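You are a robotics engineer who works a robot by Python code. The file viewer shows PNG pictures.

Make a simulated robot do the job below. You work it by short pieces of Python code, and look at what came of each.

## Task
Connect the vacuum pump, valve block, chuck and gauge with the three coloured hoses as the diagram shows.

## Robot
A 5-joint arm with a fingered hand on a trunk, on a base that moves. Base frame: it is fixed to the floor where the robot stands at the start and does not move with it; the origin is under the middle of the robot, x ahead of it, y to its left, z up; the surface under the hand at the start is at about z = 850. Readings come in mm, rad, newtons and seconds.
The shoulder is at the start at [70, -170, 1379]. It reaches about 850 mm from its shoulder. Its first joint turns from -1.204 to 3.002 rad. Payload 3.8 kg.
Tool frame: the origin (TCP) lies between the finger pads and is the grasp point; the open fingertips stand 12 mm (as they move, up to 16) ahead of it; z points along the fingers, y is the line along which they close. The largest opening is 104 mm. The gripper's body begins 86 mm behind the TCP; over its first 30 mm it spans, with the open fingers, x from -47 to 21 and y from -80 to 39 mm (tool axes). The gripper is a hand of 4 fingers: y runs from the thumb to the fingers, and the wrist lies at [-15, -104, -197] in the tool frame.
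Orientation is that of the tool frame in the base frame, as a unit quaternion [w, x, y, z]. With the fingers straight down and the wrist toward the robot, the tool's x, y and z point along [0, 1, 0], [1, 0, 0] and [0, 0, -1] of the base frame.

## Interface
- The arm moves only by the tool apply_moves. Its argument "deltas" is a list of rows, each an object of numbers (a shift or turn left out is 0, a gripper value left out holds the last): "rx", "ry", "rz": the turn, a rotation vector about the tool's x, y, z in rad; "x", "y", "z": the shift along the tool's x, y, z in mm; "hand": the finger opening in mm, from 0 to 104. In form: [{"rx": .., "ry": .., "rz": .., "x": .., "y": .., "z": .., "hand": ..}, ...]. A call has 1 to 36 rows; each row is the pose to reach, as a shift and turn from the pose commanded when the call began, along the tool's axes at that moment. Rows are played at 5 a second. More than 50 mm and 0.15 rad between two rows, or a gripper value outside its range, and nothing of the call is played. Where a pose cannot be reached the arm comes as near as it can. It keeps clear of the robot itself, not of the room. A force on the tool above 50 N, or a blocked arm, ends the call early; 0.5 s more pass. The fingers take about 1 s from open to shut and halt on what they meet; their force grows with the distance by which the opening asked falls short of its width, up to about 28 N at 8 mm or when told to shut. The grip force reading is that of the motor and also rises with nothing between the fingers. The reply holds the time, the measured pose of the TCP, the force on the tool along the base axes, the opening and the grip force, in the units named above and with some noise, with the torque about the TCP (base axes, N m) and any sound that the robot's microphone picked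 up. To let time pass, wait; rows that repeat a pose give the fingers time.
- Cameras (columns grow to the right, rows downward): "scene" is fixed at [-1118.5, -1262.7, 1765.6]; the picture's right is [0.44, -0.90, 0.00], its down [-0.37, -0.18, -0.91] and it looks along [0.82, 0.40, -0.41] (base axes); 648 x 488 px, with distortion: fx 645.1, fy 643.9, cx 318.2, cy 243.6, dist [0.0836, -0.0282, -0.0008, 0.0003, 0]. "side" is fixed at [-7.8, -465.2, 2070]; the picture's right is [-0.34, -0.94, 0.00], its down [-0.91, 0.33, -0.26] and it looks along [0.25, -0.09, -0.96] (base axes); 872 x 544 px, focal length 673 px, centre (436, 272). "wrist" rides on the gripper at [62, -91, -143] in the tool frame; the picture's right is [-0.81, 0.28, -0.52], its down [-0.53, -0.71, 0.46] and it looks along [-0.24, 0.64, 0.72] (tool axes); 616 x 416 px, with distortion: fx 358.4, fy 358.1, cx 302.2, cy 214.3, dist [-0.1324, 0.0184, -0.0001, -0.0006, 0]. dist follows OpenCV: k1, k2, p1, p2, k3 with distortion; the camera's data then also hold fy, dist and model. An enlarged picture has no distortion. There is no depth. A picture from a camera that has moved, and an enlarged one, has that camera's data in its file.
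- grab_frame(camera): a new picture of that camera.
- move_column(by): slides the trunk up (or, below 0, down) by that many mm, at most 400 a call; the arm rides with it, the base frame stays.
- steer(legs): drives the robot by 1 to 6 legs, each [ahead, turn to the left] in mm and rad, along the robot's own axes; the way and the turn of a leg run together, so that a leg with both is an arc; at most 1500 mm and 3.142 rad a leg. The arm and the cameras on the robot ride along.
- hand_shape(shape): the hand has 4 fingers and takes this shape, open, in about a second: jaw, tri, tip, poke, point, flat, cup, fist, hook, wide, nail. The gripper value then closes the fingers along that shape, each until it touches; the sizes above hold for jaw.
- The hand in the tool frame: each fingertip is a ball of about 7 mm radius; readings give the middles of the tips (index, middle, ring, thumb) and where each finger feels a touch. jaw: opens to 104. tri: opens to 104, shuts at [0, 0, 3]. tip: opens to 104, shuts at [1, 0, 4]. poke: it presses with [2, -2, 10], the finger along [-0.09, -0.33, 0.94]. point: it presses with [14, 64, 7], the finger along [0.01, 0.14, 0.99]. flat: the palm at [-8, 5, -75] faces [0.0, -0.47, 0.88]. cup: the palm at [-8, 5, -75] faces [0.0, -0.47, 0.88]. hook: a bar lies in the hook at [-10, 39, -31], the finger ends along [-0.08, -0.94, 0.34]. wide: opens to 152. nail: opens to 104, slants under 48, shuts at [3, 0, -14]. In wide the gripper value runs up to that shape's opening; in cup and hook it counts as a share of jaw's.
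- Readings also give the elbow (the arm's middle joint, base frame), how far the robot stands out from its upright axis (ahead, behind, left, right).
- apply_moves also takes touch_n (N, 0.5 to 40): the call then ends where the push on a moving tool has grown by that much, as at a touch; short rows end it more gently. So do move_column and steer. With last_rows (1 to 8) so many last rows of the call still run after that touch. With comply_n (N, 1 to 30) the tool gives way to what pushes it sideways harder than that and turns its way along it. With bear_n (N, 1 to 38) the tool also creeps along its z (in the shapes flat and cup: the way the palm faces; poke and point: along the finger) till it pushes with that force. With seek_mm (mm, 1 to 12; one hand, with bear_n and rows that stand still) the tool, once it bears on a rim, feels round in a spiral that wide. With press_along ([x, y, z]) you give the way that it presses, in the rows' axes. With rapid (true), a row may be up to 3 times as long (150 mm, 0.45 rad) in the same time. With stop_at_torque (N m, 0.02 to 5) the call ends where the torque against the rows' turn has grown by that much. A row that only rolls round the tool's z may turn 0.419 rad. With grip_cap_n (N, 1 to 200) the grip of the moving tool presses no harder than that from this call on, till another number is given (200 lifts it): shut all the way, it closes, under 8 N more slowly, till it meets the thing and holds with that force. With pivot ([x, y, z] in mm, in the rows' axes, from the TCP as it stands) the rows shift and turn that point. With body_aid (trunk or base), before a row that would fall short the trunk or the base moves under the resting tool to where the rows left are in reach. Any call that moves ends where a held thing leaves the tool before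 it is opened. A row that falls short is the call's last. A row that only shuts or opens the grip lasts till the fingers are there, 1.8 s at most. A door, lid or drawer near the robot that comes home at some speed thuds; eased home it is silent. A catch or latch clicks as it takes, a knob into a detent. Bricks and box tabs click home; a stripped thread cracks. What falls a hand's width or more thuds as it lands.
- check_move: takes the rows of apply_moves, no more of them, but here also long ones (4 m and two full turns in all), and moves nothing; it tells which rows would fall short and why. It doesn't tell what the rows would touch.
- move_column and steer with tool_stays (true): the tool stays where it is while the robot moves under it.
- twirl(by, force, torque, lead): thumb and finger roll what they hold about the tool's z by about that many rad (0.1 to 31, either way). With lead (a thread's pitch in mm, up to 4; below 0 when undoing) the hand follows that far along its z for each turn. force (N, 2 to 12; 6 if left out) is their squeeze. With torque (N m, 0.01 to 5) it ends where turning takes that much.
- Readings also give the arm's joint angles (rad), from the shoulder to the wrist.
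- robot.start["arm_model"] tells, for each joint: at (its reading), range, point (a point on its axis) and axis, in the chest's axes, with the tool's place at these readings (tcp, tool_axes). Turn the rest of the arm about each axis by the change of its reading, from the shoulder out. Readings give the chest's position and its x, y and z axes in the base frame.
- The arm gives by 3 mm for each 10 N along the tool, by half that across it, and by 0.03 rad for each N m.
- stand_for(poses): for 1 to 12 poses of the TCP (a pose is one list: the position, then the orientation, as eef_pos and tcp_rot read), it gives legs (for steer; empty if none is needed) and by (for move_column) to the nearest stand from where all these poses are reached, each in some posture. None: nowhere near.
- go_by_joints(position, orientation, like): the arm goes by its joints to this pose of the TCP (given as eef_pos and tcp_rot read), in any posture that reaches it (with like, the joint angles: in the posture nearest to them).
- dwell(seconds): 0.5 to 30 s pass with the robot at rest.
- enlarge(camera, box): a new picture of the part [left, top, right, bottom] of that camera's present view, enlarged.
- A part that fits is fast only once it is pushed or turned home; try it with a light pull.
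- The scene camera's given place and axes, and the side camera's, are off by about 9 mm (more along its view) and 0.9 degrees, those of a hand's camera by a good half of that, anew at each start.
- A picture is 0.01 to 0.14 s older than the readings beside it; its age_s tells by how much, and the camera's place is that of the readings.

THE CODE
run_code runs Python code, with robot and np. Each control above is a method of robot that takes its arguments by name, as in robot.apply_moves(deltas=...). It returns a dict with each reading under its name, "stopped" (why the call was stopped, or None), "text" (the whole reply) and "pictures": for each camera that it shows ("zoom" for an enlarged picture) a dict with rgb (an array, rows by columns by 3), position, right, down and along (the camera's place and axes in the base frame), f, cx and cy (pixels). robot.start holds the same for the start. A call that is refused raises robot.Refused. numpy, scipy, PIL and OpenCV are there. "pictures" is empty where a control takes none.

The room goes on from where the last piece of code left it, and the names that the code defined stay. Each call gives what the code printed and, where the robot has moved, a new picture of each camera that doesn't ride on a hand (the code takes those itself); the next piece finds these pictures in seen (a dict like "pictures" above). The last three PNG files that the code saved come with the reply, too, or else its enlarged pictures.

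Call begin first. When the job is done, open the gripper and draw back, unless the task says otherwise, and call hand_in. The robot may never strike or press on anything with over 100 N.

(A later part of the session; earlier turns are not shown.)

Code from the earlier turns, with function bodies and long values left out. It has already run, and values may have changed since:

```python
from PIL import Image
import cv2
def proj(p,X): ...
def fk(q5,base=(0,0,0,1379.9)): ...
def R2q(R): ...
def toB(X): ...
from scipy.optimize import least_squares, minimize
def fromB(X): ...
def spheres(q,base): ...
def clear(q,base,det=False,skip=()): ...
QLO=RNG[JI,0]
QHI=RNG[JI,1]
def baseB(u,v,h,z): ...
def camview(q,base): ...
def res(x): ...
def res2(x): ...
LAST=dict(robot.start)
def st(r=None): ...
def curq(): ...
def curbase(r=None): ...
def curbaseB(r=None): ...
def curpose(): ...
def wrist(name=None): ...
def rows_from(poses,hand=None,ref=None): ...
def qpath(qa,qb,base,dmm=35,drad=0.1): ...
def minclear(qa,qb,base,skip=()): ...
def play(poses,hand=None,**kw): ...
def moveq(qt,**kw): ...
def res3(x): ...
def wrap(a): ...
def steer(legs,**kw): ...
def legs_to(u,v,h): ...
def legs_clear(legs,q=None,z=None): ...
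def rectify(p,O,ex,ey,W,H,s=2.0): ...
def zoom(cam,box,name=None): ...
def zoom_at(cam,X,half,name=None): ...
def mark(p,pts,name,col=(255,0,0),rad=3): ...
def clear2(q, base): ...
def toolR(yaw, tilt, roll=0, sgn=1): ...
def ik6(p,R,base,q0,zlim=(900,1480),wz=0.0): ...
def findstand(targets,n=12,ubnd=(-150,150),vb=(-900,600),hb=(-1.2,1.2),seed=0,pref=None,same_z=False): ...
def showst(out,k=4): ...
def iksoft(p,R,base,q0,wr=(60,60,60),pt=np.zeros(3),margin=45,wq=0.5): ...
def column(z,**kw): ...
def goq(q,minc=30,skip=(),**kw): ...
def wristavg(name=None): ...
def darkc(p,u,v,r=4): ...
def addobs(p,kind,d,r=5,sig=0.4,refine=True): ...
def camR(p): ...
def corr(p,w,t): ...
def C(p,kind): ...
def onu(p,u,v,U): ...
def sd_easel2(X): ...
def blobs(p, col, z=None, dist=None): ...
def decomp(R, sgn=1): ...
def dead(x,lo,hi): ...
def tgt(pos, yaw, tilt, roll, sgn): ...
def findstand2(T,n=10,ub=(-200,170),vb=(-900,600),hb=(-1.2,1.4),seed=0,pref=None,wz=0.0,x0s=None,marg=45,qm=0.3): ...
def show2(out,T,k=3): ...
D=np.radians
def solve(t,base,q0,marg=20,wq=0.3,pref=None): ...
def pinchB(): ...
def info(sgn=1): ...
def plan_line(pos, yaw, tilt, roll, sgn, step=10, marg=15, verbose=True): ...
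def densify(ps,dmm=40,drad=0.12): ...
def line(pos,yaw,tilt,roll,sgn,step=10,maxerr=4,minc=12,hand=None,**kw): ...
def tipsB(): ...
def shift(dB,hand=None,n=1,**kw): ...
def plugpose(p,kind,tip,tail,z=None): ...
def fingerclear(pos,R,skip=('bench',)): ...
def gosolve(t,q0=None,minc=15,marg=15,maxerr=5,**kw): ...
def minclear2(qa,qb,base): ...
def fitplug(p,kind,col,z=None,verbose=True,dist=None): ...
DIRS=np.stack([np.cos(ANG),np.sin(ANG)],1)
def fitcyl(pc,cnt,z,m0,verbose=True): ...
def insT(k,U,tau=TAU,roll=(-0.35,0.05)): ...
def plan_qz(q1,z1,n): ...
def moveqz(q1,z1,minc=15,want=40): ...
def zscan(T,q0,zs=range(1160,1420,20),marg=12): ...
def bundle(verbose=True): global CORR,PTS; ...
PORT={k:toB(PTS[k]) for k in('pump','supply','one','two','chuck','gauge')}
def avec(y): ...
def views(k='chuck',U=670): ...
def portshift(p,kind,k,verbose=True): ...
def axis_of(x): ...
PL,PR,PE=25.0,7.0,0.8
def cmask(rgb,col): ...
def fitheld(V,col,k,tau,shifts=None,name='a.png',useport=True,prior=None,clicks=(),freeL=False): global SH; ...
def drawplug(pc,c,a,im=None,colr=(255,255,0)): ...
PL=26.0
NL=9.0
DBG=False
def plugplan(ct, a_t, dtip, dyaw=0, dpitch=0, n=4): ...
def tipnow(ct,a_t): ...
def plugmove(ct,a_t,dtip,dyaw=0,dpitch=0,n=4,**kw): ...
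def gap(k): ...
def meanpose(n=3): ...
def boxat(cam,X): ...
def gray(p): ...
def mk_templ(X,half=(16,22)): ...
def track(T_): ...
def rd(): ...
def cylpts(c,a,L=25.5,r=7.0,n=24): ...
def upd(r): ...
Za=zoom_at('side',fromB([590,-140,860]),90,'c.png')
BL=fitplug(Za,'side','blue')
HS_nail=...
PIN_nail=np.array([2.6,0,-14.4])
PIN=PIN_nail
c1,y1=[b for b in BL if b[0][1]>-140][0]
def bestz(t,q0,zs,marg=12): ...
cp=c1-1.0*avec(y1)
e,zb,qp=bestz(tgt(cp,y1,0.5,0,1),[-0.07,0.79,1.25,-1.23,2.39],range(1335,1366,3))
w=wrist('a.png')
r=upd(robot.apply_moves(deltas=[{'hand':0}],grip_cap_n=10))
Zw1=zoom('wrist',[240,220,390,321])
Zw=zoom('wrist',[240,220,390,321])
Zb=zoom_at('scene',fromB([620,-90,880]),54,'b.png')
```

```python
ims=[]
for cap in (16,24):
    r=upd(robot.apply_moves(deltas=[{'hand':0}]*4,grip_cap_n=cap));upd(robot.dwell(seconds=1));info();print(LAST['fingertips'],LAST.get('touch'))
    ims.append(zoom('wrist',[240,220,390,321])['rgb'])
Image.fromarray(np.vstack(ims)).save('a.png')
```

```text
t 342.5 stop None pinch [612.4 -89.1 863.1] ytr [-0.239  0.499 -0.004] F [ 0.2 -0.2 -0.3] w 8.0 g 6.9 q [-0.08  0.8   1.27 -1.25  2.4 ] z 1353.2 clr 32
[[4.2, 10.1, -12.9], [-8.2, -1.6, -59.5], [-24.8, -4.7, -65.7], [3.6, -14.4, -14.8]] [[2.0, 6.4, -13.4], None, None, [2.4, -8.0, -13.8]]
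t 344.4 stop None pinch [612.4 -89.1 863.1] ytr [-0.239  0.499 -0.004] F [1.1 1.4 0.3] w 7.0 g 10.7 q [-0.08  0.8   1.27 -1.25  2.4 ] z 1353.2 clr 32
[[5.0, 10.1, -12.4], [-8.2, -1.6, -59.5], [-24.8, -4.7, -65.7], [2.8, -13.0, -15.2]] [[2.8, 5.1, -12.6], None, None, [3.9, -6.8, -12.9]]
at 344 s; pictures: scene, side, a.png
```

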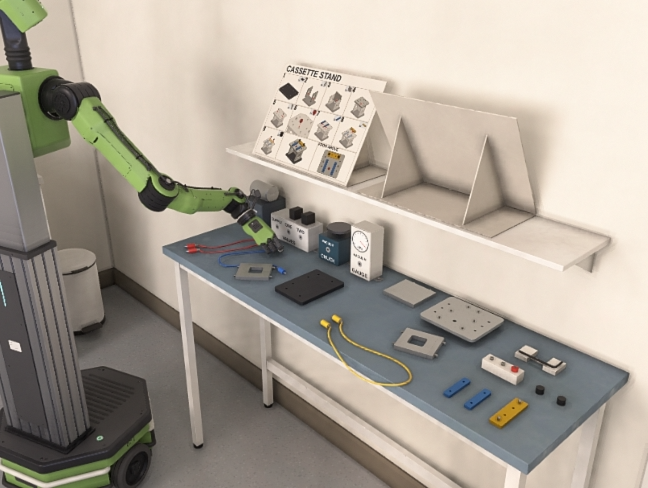

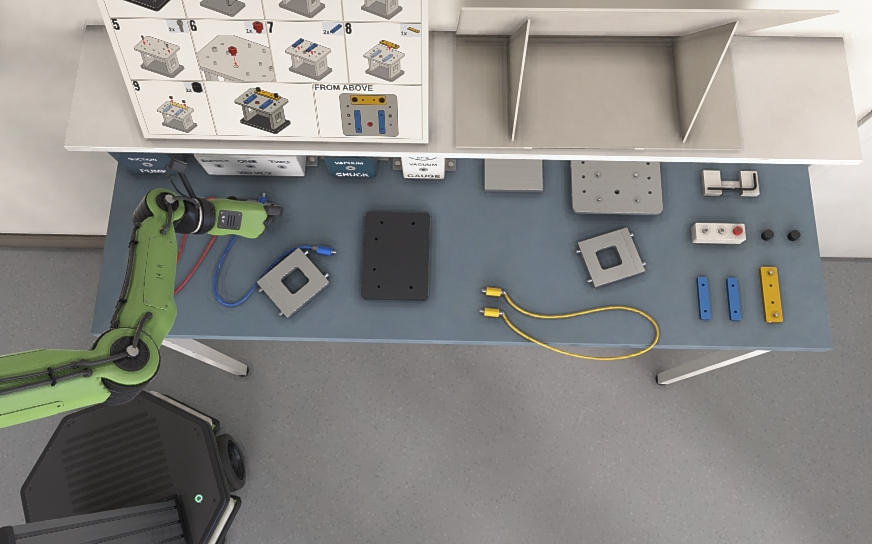

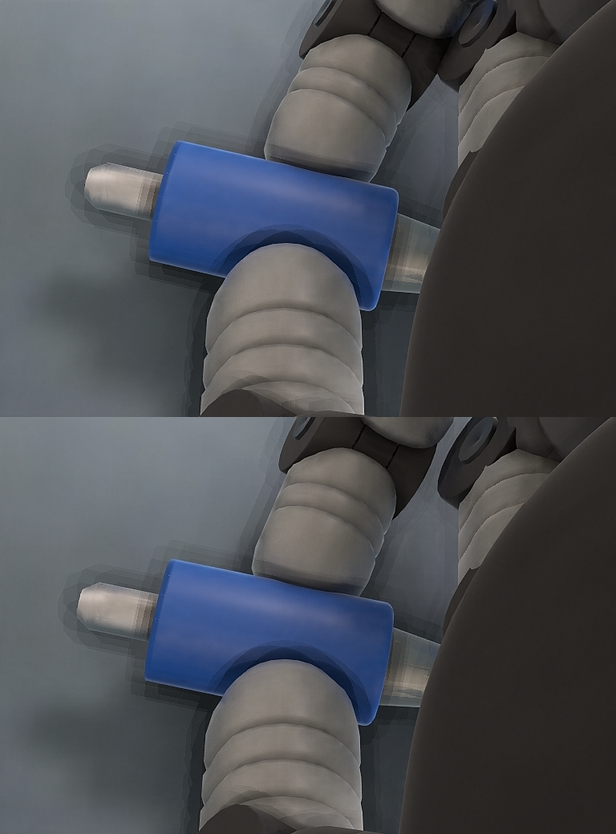

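```python
def fitheld(V,col,k,tau,shifts=None,name='a.png',useport=True,prior=None,clicks=(),sig_prior=None,quiet=False):
    p,R=curpose();yc=(LAST['fingertips'][0][1]+LAST['fingertips'][3][1])/2
    at=np.array([np.cos(tau),0,np.sin(tau)]);dn=np.array([-np.sin(tau),0,np.cos(tau)]);ctp=PIN+[0,yc,0]+2.5*at+1.0*dn;c0=p+R@ctp
    if prior is not None: c0=p+R@prior[0];at=prior[1]
    a0=toB(R@at);x0=np.r_[toB(c0),np.arctan2(a0[1],a0[0]),np.arcsin(a0[2])];data=[];global SH;SH={}
    for pic,kind in V:
        pc=C(pic,kind);ppm=pic['f']/((c0-pc['position'])@pc['along'])
        if shifts is not None and kind in shifts: d=shifts[kind]*ppm
        elif useport:
            d,con,_=portshift(pic,kind,k,verbose=not quiet)
            if con<22: d=np.zeros(2)
        else: d=np.zeros(2)
        SH[kind]=d/ppm
        pc['cx']=pc['cx']+d[0];pc['cy']=pc['cy']+d[1]
        m=cmask(pic['rgb'],col).astype(np.uint8);reg=np.zeros_like(m);cv2.fillConvexPoly(reg,cv2.convexHull(proj(pc,cylpts(c0,R@at,26+9,7+4.5)).astype(np.int32)),1)
        kk=max(2,int(1.0*ppm))|1;m=cv2.morphologyEx(m*reg,cv2.MORPH_OPEN,cv2.getStructuringElement(cv2.MORPH_ELLIPSE,(kk,kk)))
        n,lab,stt,cen=cv2.connectedComponentsWithStats(m);sup=None
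        if n>1:
            keep=[i for i in range(1,n) if stt[i,4]>0.25*stt[1:,4].max()];yy,xx=np.nonzero(np.isin(lab,keep));sup=(np.stack([xx,yy],1)@DIRS.T).max(0)+(0.0 if kind=='wrist' else -0.6)
        data.append((pc,kind,sup,ppm,m))
    def f(x,sc,det=False):
        c=fromB(x[:3]);a=axis_of(x);o=[]
        for pc,kind,sup,ppm,m in data:
            for kd,s,u,v in clicks:
                if kd==kind: o.append((proj(pc,c+s*a)[0]-[u,v])/ppm/(0.15 if kind=='wrist' else 0.4))
            if sup is None: continue
            e=((proj(pc,cylpts(c,a,PL-2*PE,PR-PE,40))@DIRS.T).max(0)-sup)/ppm+PE;sg=0.1 if kind=='wrist' else 0.3;s_=sc*(1 if kind=='wrist' else 2)
            if det: print(kind,e.round(1))
            o.append(np.where(e>0,np.sqrt(2*np.log1p((e/s_)**2/2))*s_/sg,e/sg)*0.5)
        ct=R.T@(c-p);a_t=R.T@a
        if prior is not None and sig_prior: o.append(np.r_[(ct-prior[0])/sig_prior,(a_t-prior[1])/(sig_prior/20)])
        o.append([(ct[1]-yc)/1.0,a_t[1]/0.07,(np.arctan2(a_t[2],a_t[0])-tau)/0.2,(ct-ctp)@at/4,(ct-ctp)@dn/1.5]);return np.concatenate(o)
    x=x0
    for sc in (0.6,0.25,0.1): x=least_squares(f,x,args=(sc,),x_scale=[1,1,1,.05,.05]).x
    if DBG: f(x,0.1,True)
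    c=fromB(x[:3]);a=axis_of(x);ct=R.T@(c-p);a_t=R.T@a;tip=toB(c+(PL/2+NL)*a)
    print('centre tool',ct.round(2),'axis tool',a_t.round(3),'tau %.3f'%np.arctan2(a_t[2],a_t[0]),'| yaw %.1f pitch %.1f deg'%tuple(np.degrees(x[3:5])),'tip-port',(tip-PORT[k]).round(2))
    ims=[]
    for pc,kind,sup,ppm,m in data:
        im=drawplug(pc,c,a)
        for q_,cl in zip(proj(pc,np.array([fromB(PORT[k]),fromB([PORT[k][0],tip[1],tip[2]])])),((255,0,255),(0,255,0))): cv2.drawMarker(im,(int(round(q_[0])),int(round(q_[1]))),cl,cv2.MARKER_CROSS,7,1)
        if kind!='wrist':
            u=proj(pc,c+12*a)[0].astype(int);hw=103 if kind=='scene' else 154;hh=int(hw*416/616);u[0]=np.clip(u[0],hw,im.shape[1]-hw);u[1]=np.clip(u[1],hh,im.shape[0]-hh);im=im[u[1]-hh:u[1]+hh,u[0]-hw:u[0]+hw]
        ims.append(cv2.resize(im,(616,416),interpolation=cv2.INTER_CUBIC))
    Image.fromarray(np.vstack(ims)).save(name)
    return ct,a_t,tip-PORT[k]
def views(k='chuck',U=670):
    X=fromB([U,PORT[k][1],PORT[k][2]]);upd(robot.dwell(seconds=0.5))
    w=wrist();p,R=curpose();c=proj(C(w,'wrist'),p+R@(PIN+[13,0,7]))[0]
    Zw=zoom('wrist',[c[0]-75,c[1]-50,c[0]+75,c[1]+51])
    Zb=zoom_at('scene',X,54);Za=zoom_at('side',X,72.6)
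    return Zw,Zb,Za,w
def look(col,k,tau,**kw):
    global Zw,Zb,Za
    Zw,Zb,Za,w=views(k);return fitheld([(Zw,'wrist'),(Zb,'scene'),(Za,'side')],col,k,tau,**kw)
line([622,-105,905],D(-8),(0.45,0.55),(-0.3,0.05),1,step=8)
column(1335)
line([642,-129.5,896],0,0.5,(-0.45,0.1),1,step=8);print(LAST['fingertips'],LAST['touch'])
ct,a_t,dd=look('blue','two',0.5)
```

```text
plan n 6 err 0.0 clr 35 dq 0.02 end ytr [-0.14   0.498 -0.106] q [-0.14  0.89  1.37 -1.28  2.34]
t 346.0 stop None pinch [ 623.  -105.1  904.8] ytr [-0.143  0.496 -0.106] F [0.1 0.7 0.5] w 7.0 g 11.2 q [-0.13  0.89  1.36 -1.28  2.34] z 1353.2 clr 33
plan n 5 err 0.0 clr 40 dq 0.04 end ytr [-0.     0.5   -0.148] q [-0.14  0.93  1.27 -1.08  2.25]
t 348.3 stop None pinch [ 641.5 -127.8  895.1] ytr [ 0.002  0.503 -0.144] F [-0.8  0.6  0.9] w 7.0 g 10.9 q [-0.15  0.94  1.28 -1.09  2.25] z 1337.4 clr 41
[[3.3, 9.4, -14.4], [-8.2, -1.6, -59.5], [-24.8, -4.7, -65.7], [4.3, -13.9, -14.0]] [[3.1, 4.2, -13.0], None, None, [2.5, -8.5, -13.7]]
wrist port offset px [  4.1 -12.8] mm [ 0.48 -1.5 ] contrast 32
scene port offset px [ 0.2 -0.3] mm [ 0.09 -0.18] contrast 39
side port offset px [1.4 0.6] mm [0.45 0.2 ] contrast 35
centre tool [  7.53  -2.44 -10.16] axis tool [ 0.89  -0.021  0.456] tau 0.474 | yaw 1.5 pitch 1.4 deg tip-port [-12.29   3.45  -1.47]
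at 349 s; pictures: scene, side, a.png
```

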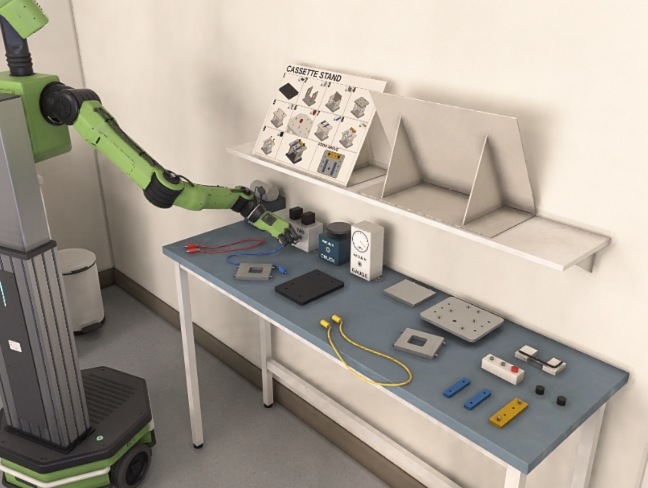

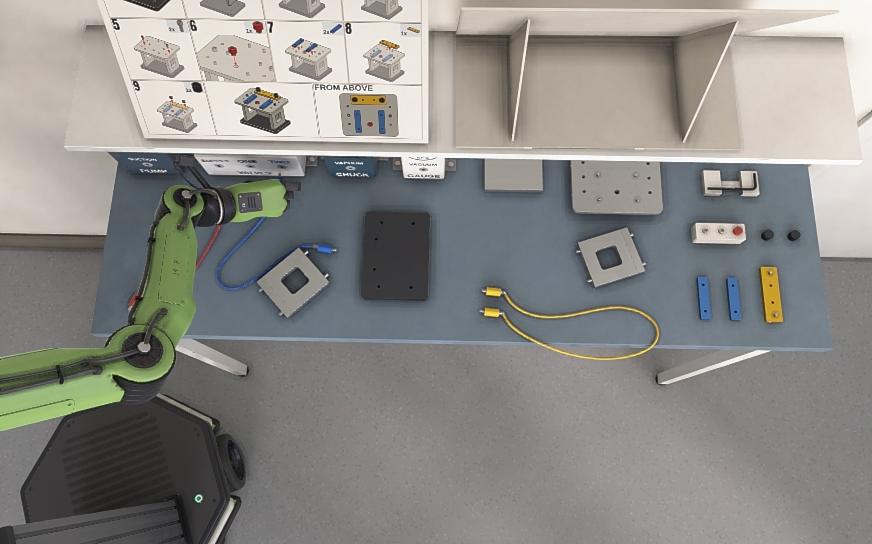

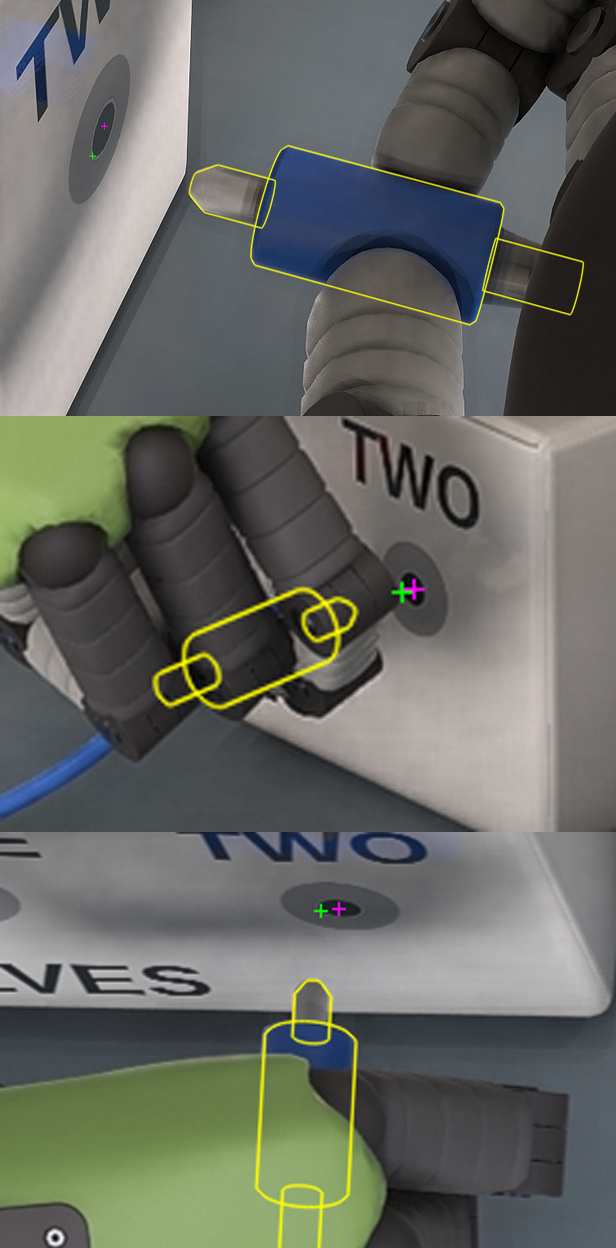

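```python
def portshift(p,kind,k,verbose=True):
    pc=C(p,kind);X=fromB(PORT[k]);uv=proj(pc,X)[0];ppm=p['f']/((X-pc['position'])@pc['along'])
    t=np.linspace(0,2*np.pi,48,endpoint=False);circ=lambda r: proj(pc,np.array([fromB(PORT[k]+[0,r*np.cos(a),r*np.sin(a)]) for a in t]))
    g=cv2.GaussianBlur(p['rgb'].astype(np.float32).mean(2),(0,0),0.8)
    def samp(P_): return cv2.remap(g,P_[:,0].astype(np.float32)[None],P_[:,1].astype(np.float32)[None],cv2.INTER_LINEAR)[0]
    ci,co=np.vstack([circ(r) for r in(2.3,2.7,3.0,3.25)]),np.vstack([circ(r) for r in (4.5,4.1,3.8,3.55)]);best=(-1e9,None)
    for rng_,stp in((3*ppm,max(0.5,ppm/5)),(max(0.6,ppm/4),0.15)):
        c0=np.zeros(2) if best[1] is None else best[1]
        for dx in np.arange(-rng_,rng_+1e-6,stp):
            for dy in np.arange(-rng_,rng_+1e-6,stp):
                d=c0+[dx,dy];s=(samp(co+d)-samp(ci+d)).mean()
                if s>best[0]: best=(s,d)
    if verbose: print(kind,'port offset mm',(best[1]/ppm).round(2),'contrast %.0f'%best[0])
    return best[1],best[0]+8,ppm
def plugplan(ct,a_t,dtip,dyaw=0,dpitch=0,n=4):
    b=curbase();q=curq();p0,R0_,_=fk(q,b);tt=ct+(PL/2+NL)*a_t;T0_=toB(p0+R0_@tt);a0=toB(R0_@a_t);y0,p0_=np.arctan2(a0[1],a0[0]),np.arcsin(a0[2]);ps=[];cm=1e9
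    for k in range(1,n+1):
        s=k/n
        def f(qq):
            p,R,_=fk(qq,b);a=toB(R@a_t)
            return np.r_[toB(p+R@tt)-T0_-s*np.array(dtip),200*wrap(np.arctan2(a[1],a[0])-y0-s*dyaw),200*(np.arcsin(a[2])-p0_-s*dpitch)]
        so=least_squares(f,np.clip(q,QLO+1e-3,QHI-1e-3),bounds=(QLO,QHI));q=so.x
        if np.abs(so.fun).max()>0.3: raise Exception('unreachable %s'%so.fun)
        ps.append(fk(q,b)[:2]);cm=min(cm,clear2(q,b).min())
    if cm<10: raise Exception('clearance %.0f'%cm)
    return rows_from(ps,ref=(p0,R0_))
def plugmove(ct,a_t,dtip,dyaw=0,dpitch=0,n=4,**kw):
    t0=tipnow(ct,a_t);r=upd(robot.apply_moves(deltas=plugplan(ct,a_t,dtip,dyaw,dpitch,n),**kw));t1=tipnow(ct,a_t)
    print('asked',np.round(dtip,2),'read',(t1[0]-t0[0]).round(2),'F',toB(r['ft_force']).round(1),'g',r['grip_force'],'stop',r['stopped'],[l for l in r['text'].split('\n') if 'sound' in l or 'hear' in l or 'click' in l])
    return r
ct,a_t,dd=fitheld([(Zw,'wrist'),(Zb,'scene'),(Za,'side')],'blue','two',0.5)
_,yw,pt=tipnow(ct,a_t)
plugmove(ct,a_t,[-7-dd[0],-dd[1],-dd[2]],-yw,-pt,n=4,touch_n=3)
ct,a_t,dd=look('blue','two',0.5,prior=(ct,a_t),sig_prior=0.7)
plugmove(ct,a_t,[-3.5-dd[0],-dd[1]*0.8,-dd[2]*0.8],n=3,touch_n=3)
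ct,a_t,dd=look('blue','two',0.5,prior=(ct,a_t),sig_prior=0.7)
```

```text
wrist port offset mm [ 0.4  -1.19] contrast 26
scene port offset mm [ 0.09 -0.18] contrast 26
side port offset mm [0.48 0.23] contrast 24
centre tool [  7.64  -2.22 -10.37] axis tool [ 0.891 -0.022  0.454] tau 0.472 | yaw 1.6 pitch 1.5 deg tip-port [-12.3    3.29  -1.17]
asked [ 5.3  -3.29  1.17] read [ 6.09 -3.57  2.72] F [-0.2  0.2 -0.2] g 11.0 stop None []
wrist port offset mm [ 0.37 -0.46] contrast 20
scene port offset mm [-3.33  1.98] contrast 8
side port offset mm [0.4 0.2] contrast 23
centre tool [ 7.37 -2.41 -9.16] axis tool [ 0.882 -0.015  0.472] tau 0.491 | yaw -0.4 pitch -0.9 deg tip-port [-6.3  -0.55 -0.26]
asked [2.8  0.44 0.21] read [ 3.07 -0.12 -0.75] F [ 0.3 -0.6 -0.3] g 11.0 stop None []
wrist port offset mm [0.86 0.05] contrast 17
scene port offset mm [ 3.08 -3.05] contrast 10
side port offset mm [0.43 0.23] contrast 20
centre tool [  6.24  -3.11 -10.7 ] axis tool [ 0.881 -0.064  0.469] tau 0.490 | yaw 2.4 pitch -1.4 deg tip-port [-5.09  0.78 -0.5 ]
at 352 s; pictures: scene, side, a.png
```

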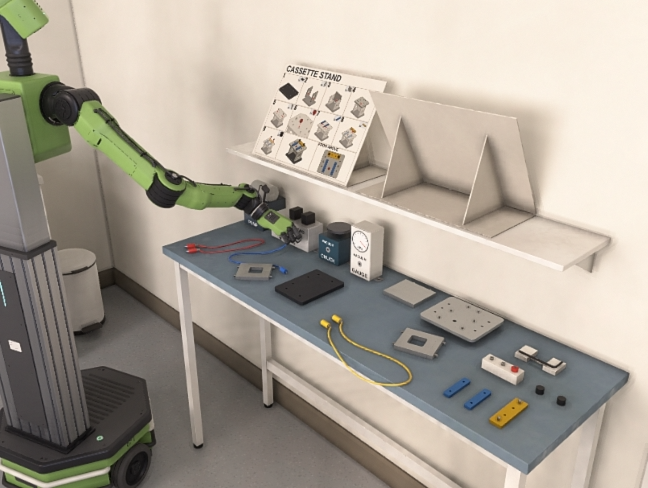

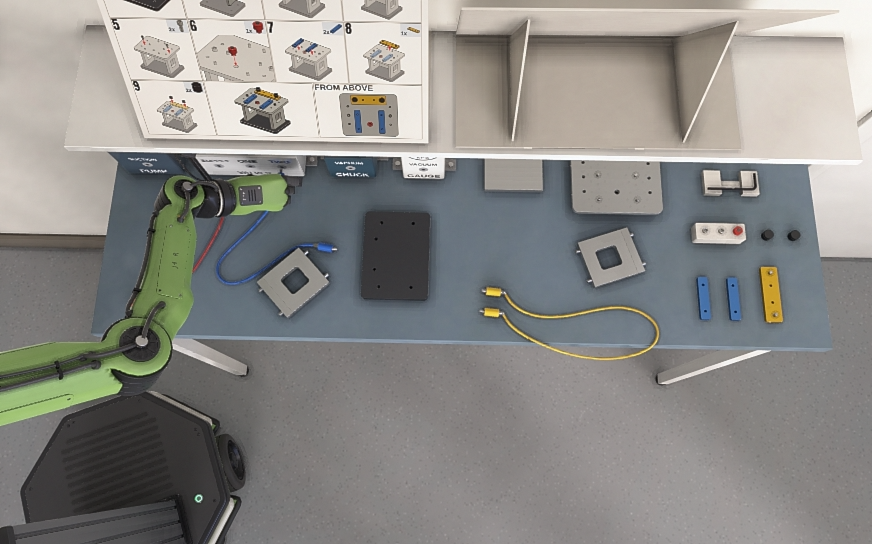

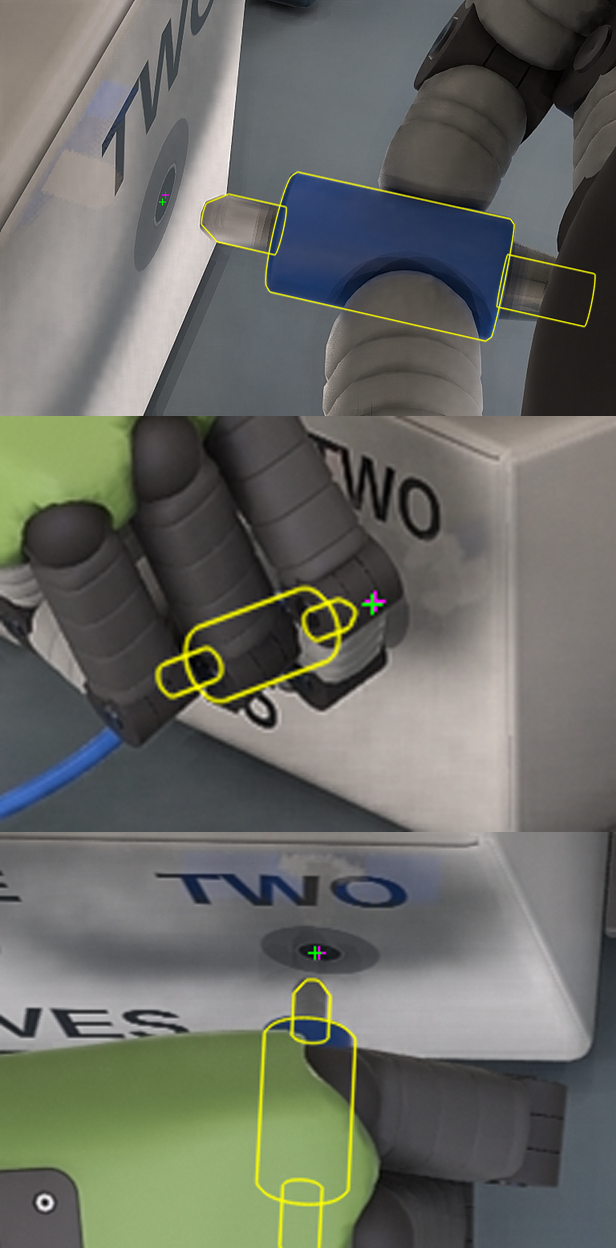

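```python
FIX={'side':np.array([0.43,0.22]),'scene':np.array([0.09,-0.18])}
def meanF():
    r=upd(robot.dwell(seconds=0.6));return toB(r['mean force'])
F0=meanF();print(F0)
for i in range(4):
    r=plugmove(ct,a_t,[1.5,-dd[1]*0.6,-dd[2]*0.6],n=2,touch_n=3)
    F=meanF();print('F',F.round(2))
    ct,a_t,dd=look('blue','two',0.49,prior=(ct,a_t),sig_prior=0.5,shifts=FIX,quiet=True)
    if r['stopped'] or np.linalg.norm(F-F0)>1.5 or dd[0]>-0.3: break
```

```text
[ 0.116 -0.051 -0.28 ]
asked [ 1.5  -0.47  0.3 ] read [0. 0. 0.] F [ 0.3 -1.2 -0.3] g 11.4 stop None []
F [ 0.14 -0.15 -0.23]
centre tool [  6.27  -3.3  -10.85] axis tool [ 0.884 -0.077  0.461] tau 0.481 | yaw 3.2 pitch -1.0 deg tip-port [-5.07  1.42 -0.25]
asked [ 1.5  -0.85  0.15] read [ 2.18 -1.19  1.9 ] F [-0.2  0.2 -0.7] g 10.7 stop None []
F [ 0.07  0.18 -0.08]
centre tool [ 8.87 -3.47 -9.22] axis tool [ 0.883 -0.045  0.468] tau 0.488 | yaw 1.3 pitch -1.1 deg tip-port [ 0.19 -0.42  1.24]
at 357 s; pictures: scene, side, a.png
```

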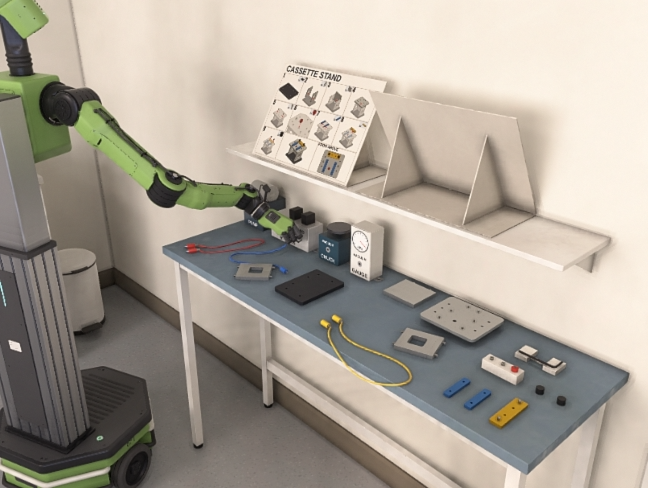

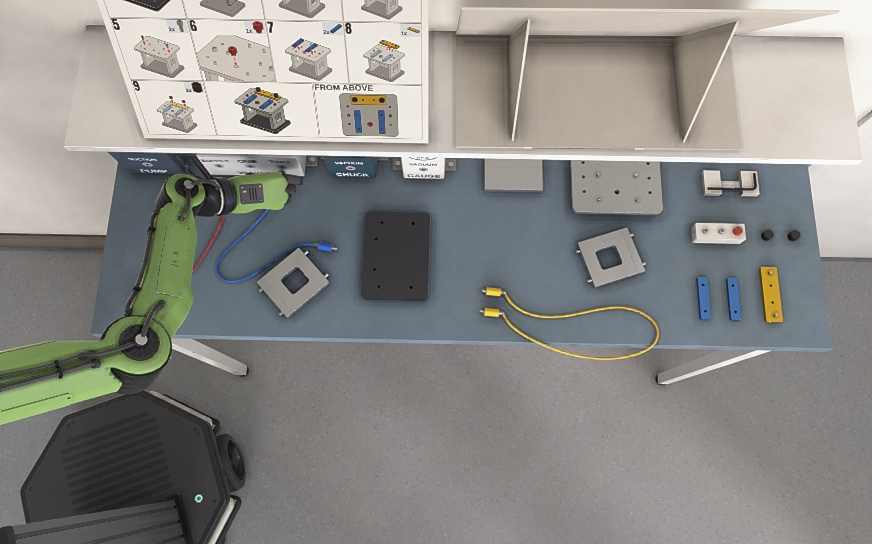

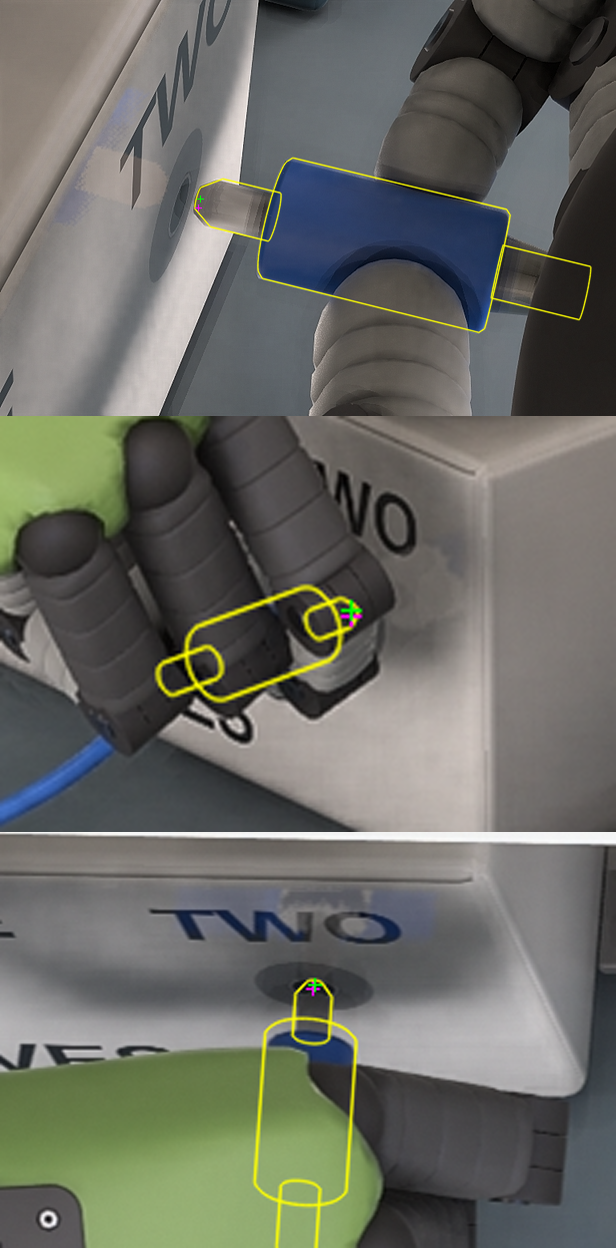

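```python
def portshift(p,kind,k,verbose=True):
    pc=C(p,kind);X=fromB(PORT[k]);uv=proj(pc,X)[0];ppm=p['f']/((X-pc['position'])@pc['along'])
    t=np.linspace(0,2*np.pi,48,endpoint=False);circ=lambda r: proj(pc,np.array([fromB(PORT[k]+[0,r*np.cos(a),r*np.sin(a)]) for a in t]))
    g=np.log(cv2.GaussianBlur(p['rgb'].astype(np.float32).mean(2),(0,0),0.8)+10)
    def samp(P_): return cv2.remap(g,P_[:,0].astype(np.float32)[None],P_[:,1].astype(np.float32)[None],cv2.INTER_LINEAR)[0]
    ci,co=np.vstack([circ(r) for r in(2.3,2.7,3.0,3.25)]),np.vstack([circ(r) for r in (4.5,4.1,3.8,3.55)]);best=(-1e9,None)
    for rng_,stp in((2.2*ppm,max(0.5,ppm/6)),(max(0.6,ppm/5),0.15)):
        c0=np.zeros(2) if best[1] is None else best[1]
        for dx in np.arange(-rng_,rng_+1e-6,stp):
            for dy in np.arange(-rng_,rng_+1e-6,stp):
                d=c0+[dx,dy];s=np.clip((samp(co+d)-samp(ci+d)).reshape(4,-1).mean(0),-0.1,0.35).mean()+0.05*(samp(co+d)-samp(ci+d)).mean()
                if s>best[0]: best=(s,d)
    if verbose: print(kind,'port offset mm',(best[1]/ppm).round(2),'score %.2f'%best[0],'px',(uv+best[1]).round(1))
    return best[1],best[0]*200,ppm
ct,a_t,dd=fitheld([(Zw,'wrist'),(Zb,'scene'),(Za,'side')],'blue','two',0.49,shifts=FIX)
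```

```text
wrist port offset mm [ 1.04 -1.22] score 0.18 px [179.5 205.3]
centre tool [ 6.83 -2.91 -9.6 ] axis tool [ 0.87  -0.025  0.492] tau 0.515 | yaw -0.1 pitch -2.5 deg tip-port [-1.82 -1.55  0.2 ]
at 357 s; pictures: a.png
```

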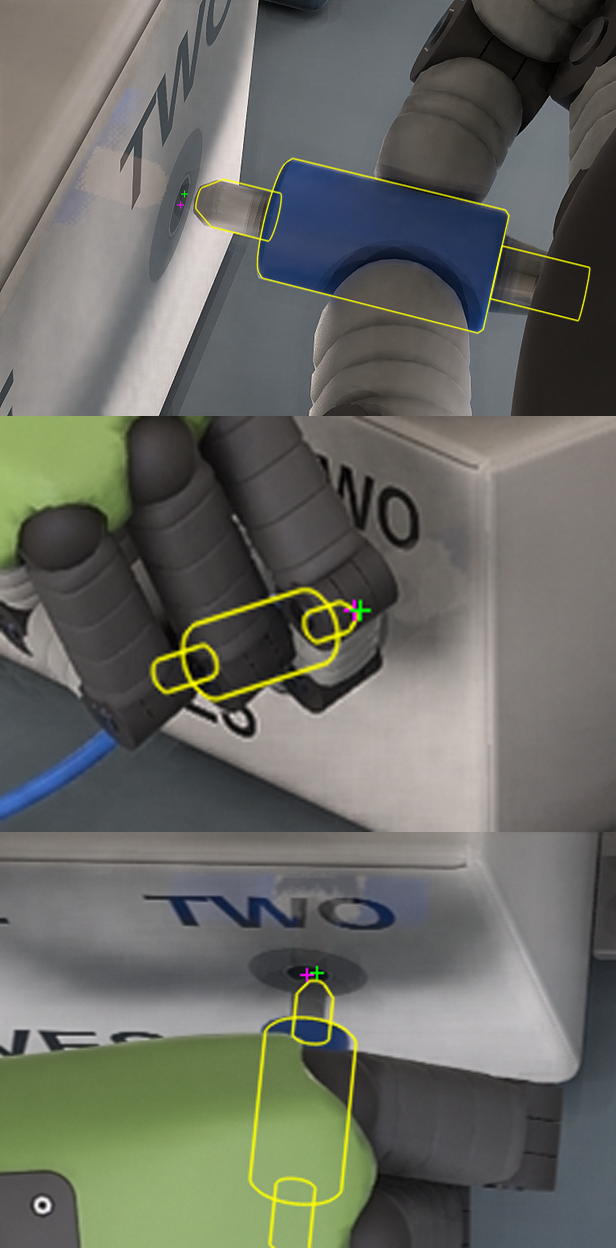

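```python
ims=[]
def snap():
    p,R=curpose();w=wrist();c=proj(C(w,'wrist'),p+R@(PIN+[13,0,7]))[0];return zoom('wrist',[c[0]-60,c[1]-40,c[0]+60,c[1]+41])
def sheet(ims,name='a.png',cols=2):
    ims=[cv2.resize(i['rgb'] if isinstance(i,dict) else i,(616,416)) for i in ims]
    while len(ims)%cols: ims.append(np.zeros((416,616,3),np.uint8))
    Image.fromarray(np.vstack([np.hstack(ims[i:i+cols]) for i in range(0,len(ims),cols)])).save(name)
for d in ([1.5,0.9,0],[1.5,0.1,0],[1.5,0,0],[1.5,0,0]):
    r=plugmove(ct,a_t,d,n=2,touch_n=3.5);F=meanF();print('F',F.round(2),LAST['touch']);ims.append(snap())
    if r['stopped'] or np.linalg.norm(F-F0)>2.0: break
sheet(ims)
```

```text
asked [1.5 0.9 0. ] read [ 2.24  0.53 -1.35] F [-0.1  0.1  0.2] g 11.0 stop None []
F [-0.19 -0.35 -0.49] [[3.2, 5.9, -13.1], None, None, [3.2, -7.7, -13.5]]
asked [1.5 0.1 0. ] read [ 1.11 -0.07  0.66] F [ 0.4 -0.4 -0.1] g 10.6 stop None []
F [-0.52 -0.75 -0.42] [[2.8, 5.2, -13.9], None, None, [3.0, -7.5, -13.7]]
asked [1.5 0.  0. ] read [ 1.34 -0.13 -0.6 ] F [-1.8 -0.1 -0.6] g 16.6 stop None []
F [-1.95 -0.83 -0.2 ] [[3.6, 4.5, -13.2], None, None, [2.9, -7.6, -13.3]]
at 361 s; pictures: scene, side, a.png
```

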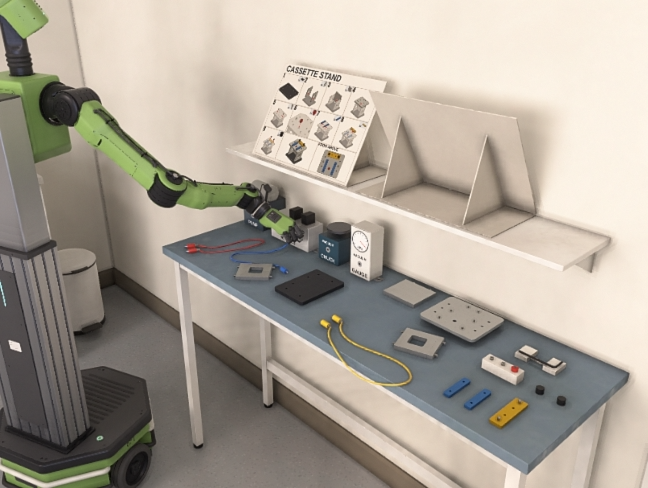

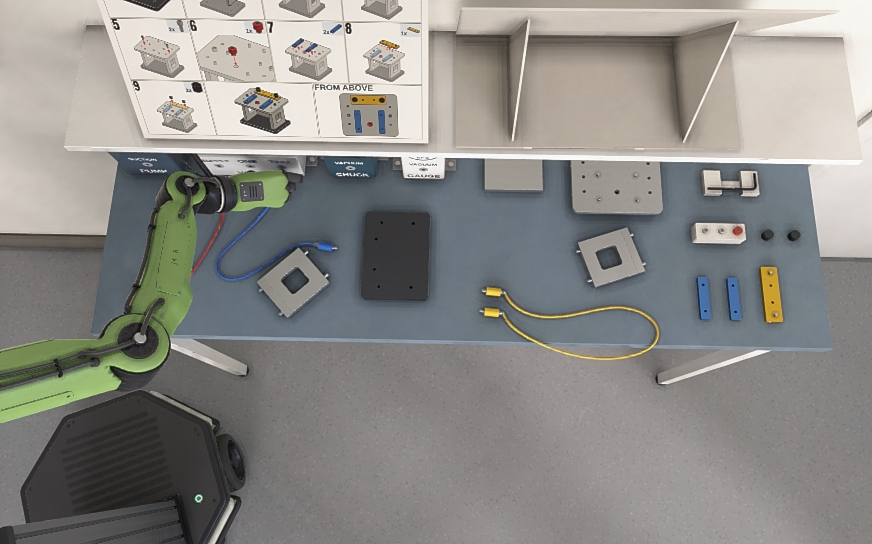

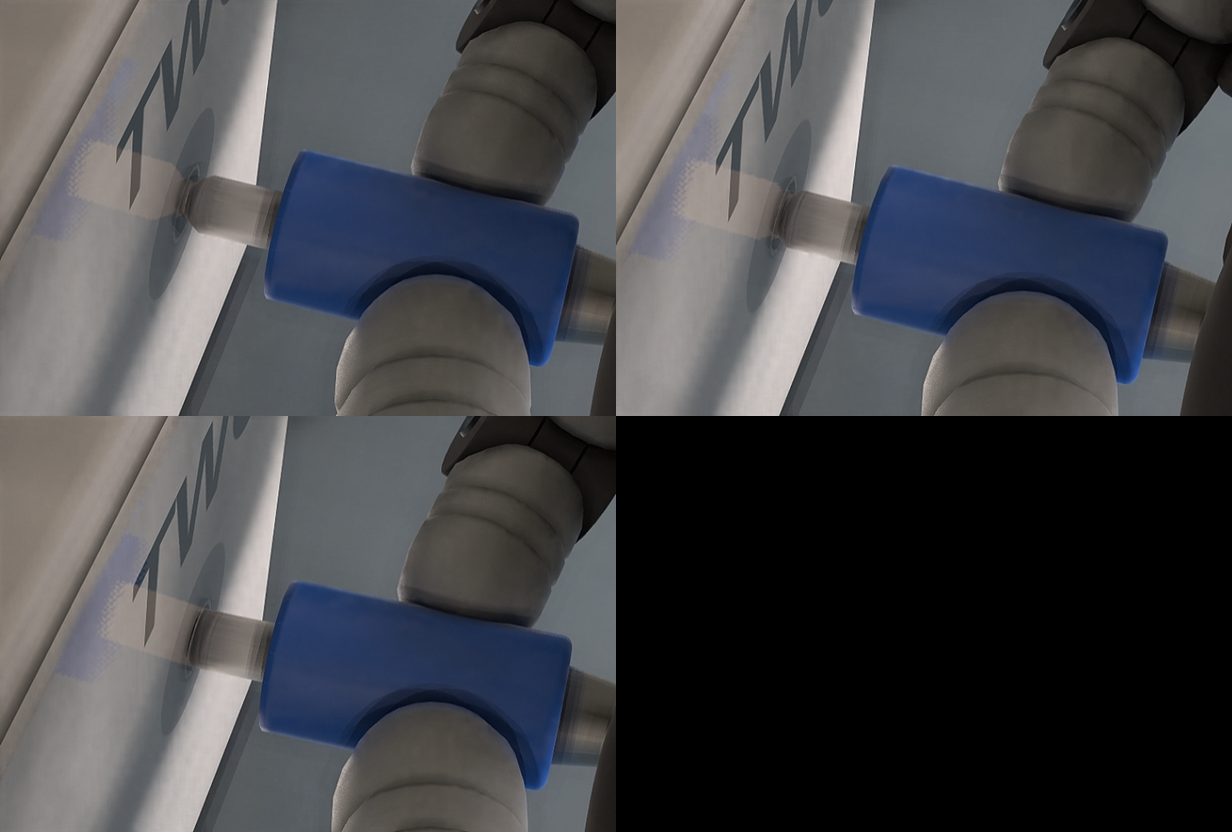

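```python
Zw,Zb,Za,w=views('two')
ct2,a_t2,dd=fitheld([(Zw,'wrist'),(Zb,'scene'),(Za,'side')],'blue','two',0.49,shifts=FIX)
```

```text
wrist port offset mm [0.82 0.2 ] score 0.18 px [222.  218.8]
centre tool [  6.09  -2.78 -11.3 ] axis tool [ 0.832 -0.015  0.554] tau 0.588 | yaw -1.1 pitch -6.3 deg tip-port [ 1.69 -1.57 -1.67]
at 361 s; pictures: scene, side, a.png
```

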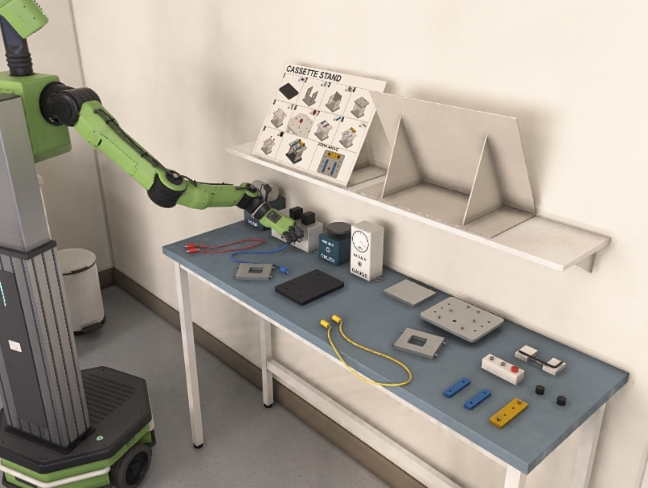

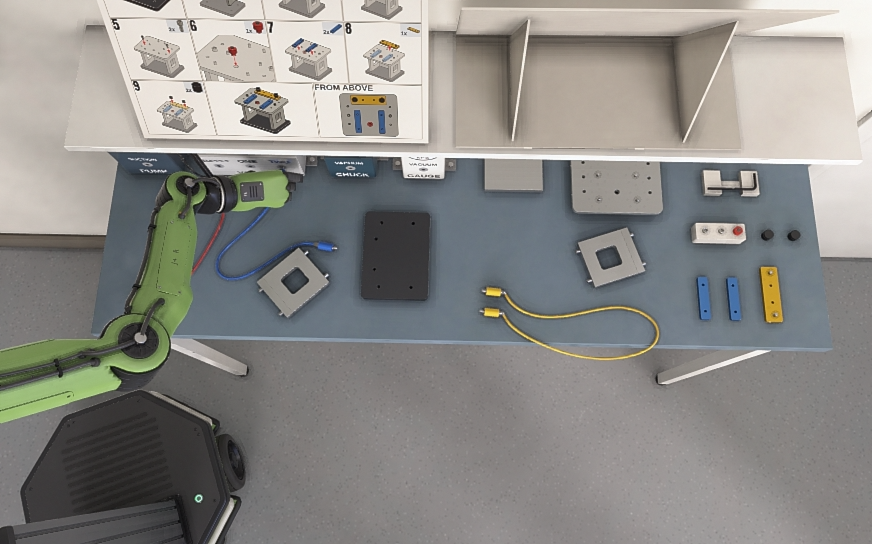

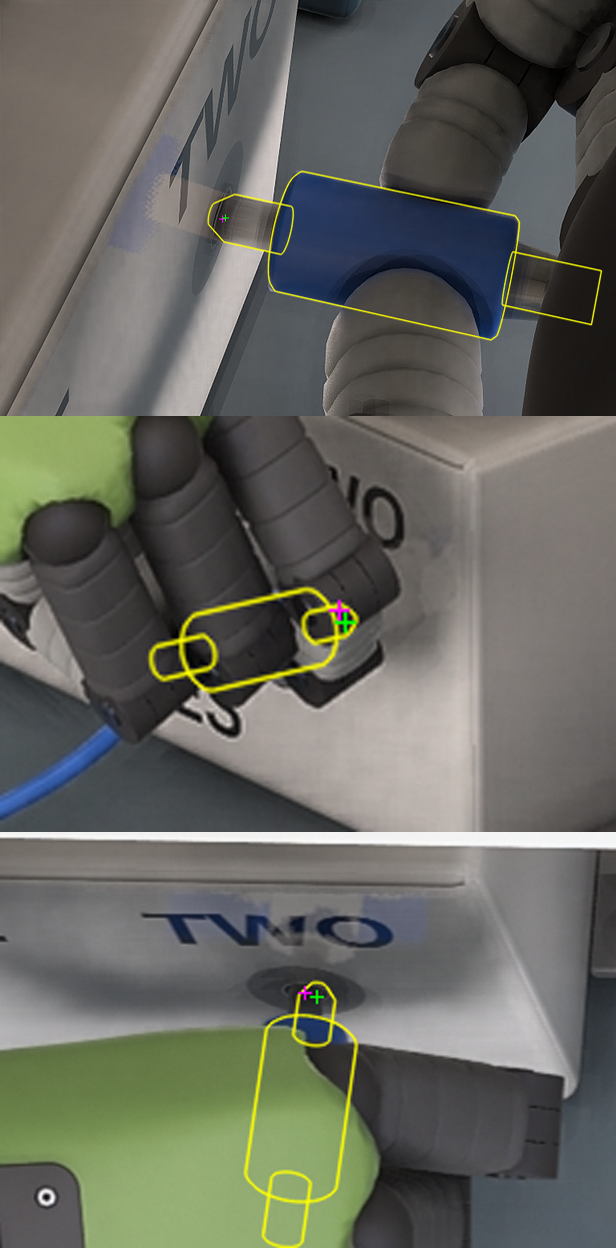

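```python
ims=[]
for d in ([0.8,-0.3,-1.2],[1.3,0,-0.3],[1.3,0,0],[1.3,0,0]):
    r=plugmove(ct,a_t,d,n=2,touch_n=5);F=meanF();print('F',F.round(2),LAST['touch'],LAST['moment']);ims.append(snap())
    if r['stopped'] or np.linalg.norm(F-F0)>7.0: break
sheet(ims)
```

```text
asked [ 0.8 -0.3 -1.2] read [ 0.68  0.82 -0.8 ] F [-2.6 -3.4 -0.2] g 24.1 stop None []
F [-1.83 -1.23  0.15] [[4.4, 4.2, -11.6], None, None, [2.9, -7.5, -13.0]] [-0.01, -0.02, -0.01]
asked [ 1.3  0.  -0.3] read [ 0.55 -0.44 -0.38] F [-5.2  1.   0.2] g 23.7 stop None []
F [-4.46 -0.09 -0.06] [[2.9, 4.1, -11.9], None, None, [2.9, -8.3, -12.7]] [-0.03, -0.05, 0.02]
asked [1.3 0.  0. ] read [ 1.5  -1.39  0.5 ] F [-6.  -0.6 -0.6] g 24.6 stop None []
F [-5.9  -0.09 -0.82] [[2.4, 4.3, -12.3], None, None, [2.6, -7.9, -13.3]] [-0.01, -0.06, 0.02]
asked [1.3 0.  0. ] read [ 0.35 -0.08 -0.3 ] F [-7.3  0.5  0.6] g 24.1 stop None []
F [-6.61  0.17 -0.05] [[2.9, 5.2, -12.4], None, None, [2.4, -7.5, -13.9]] [-0.02, -0.08, 0.04]
at 367 s; pictures: scene, side, a.png
```

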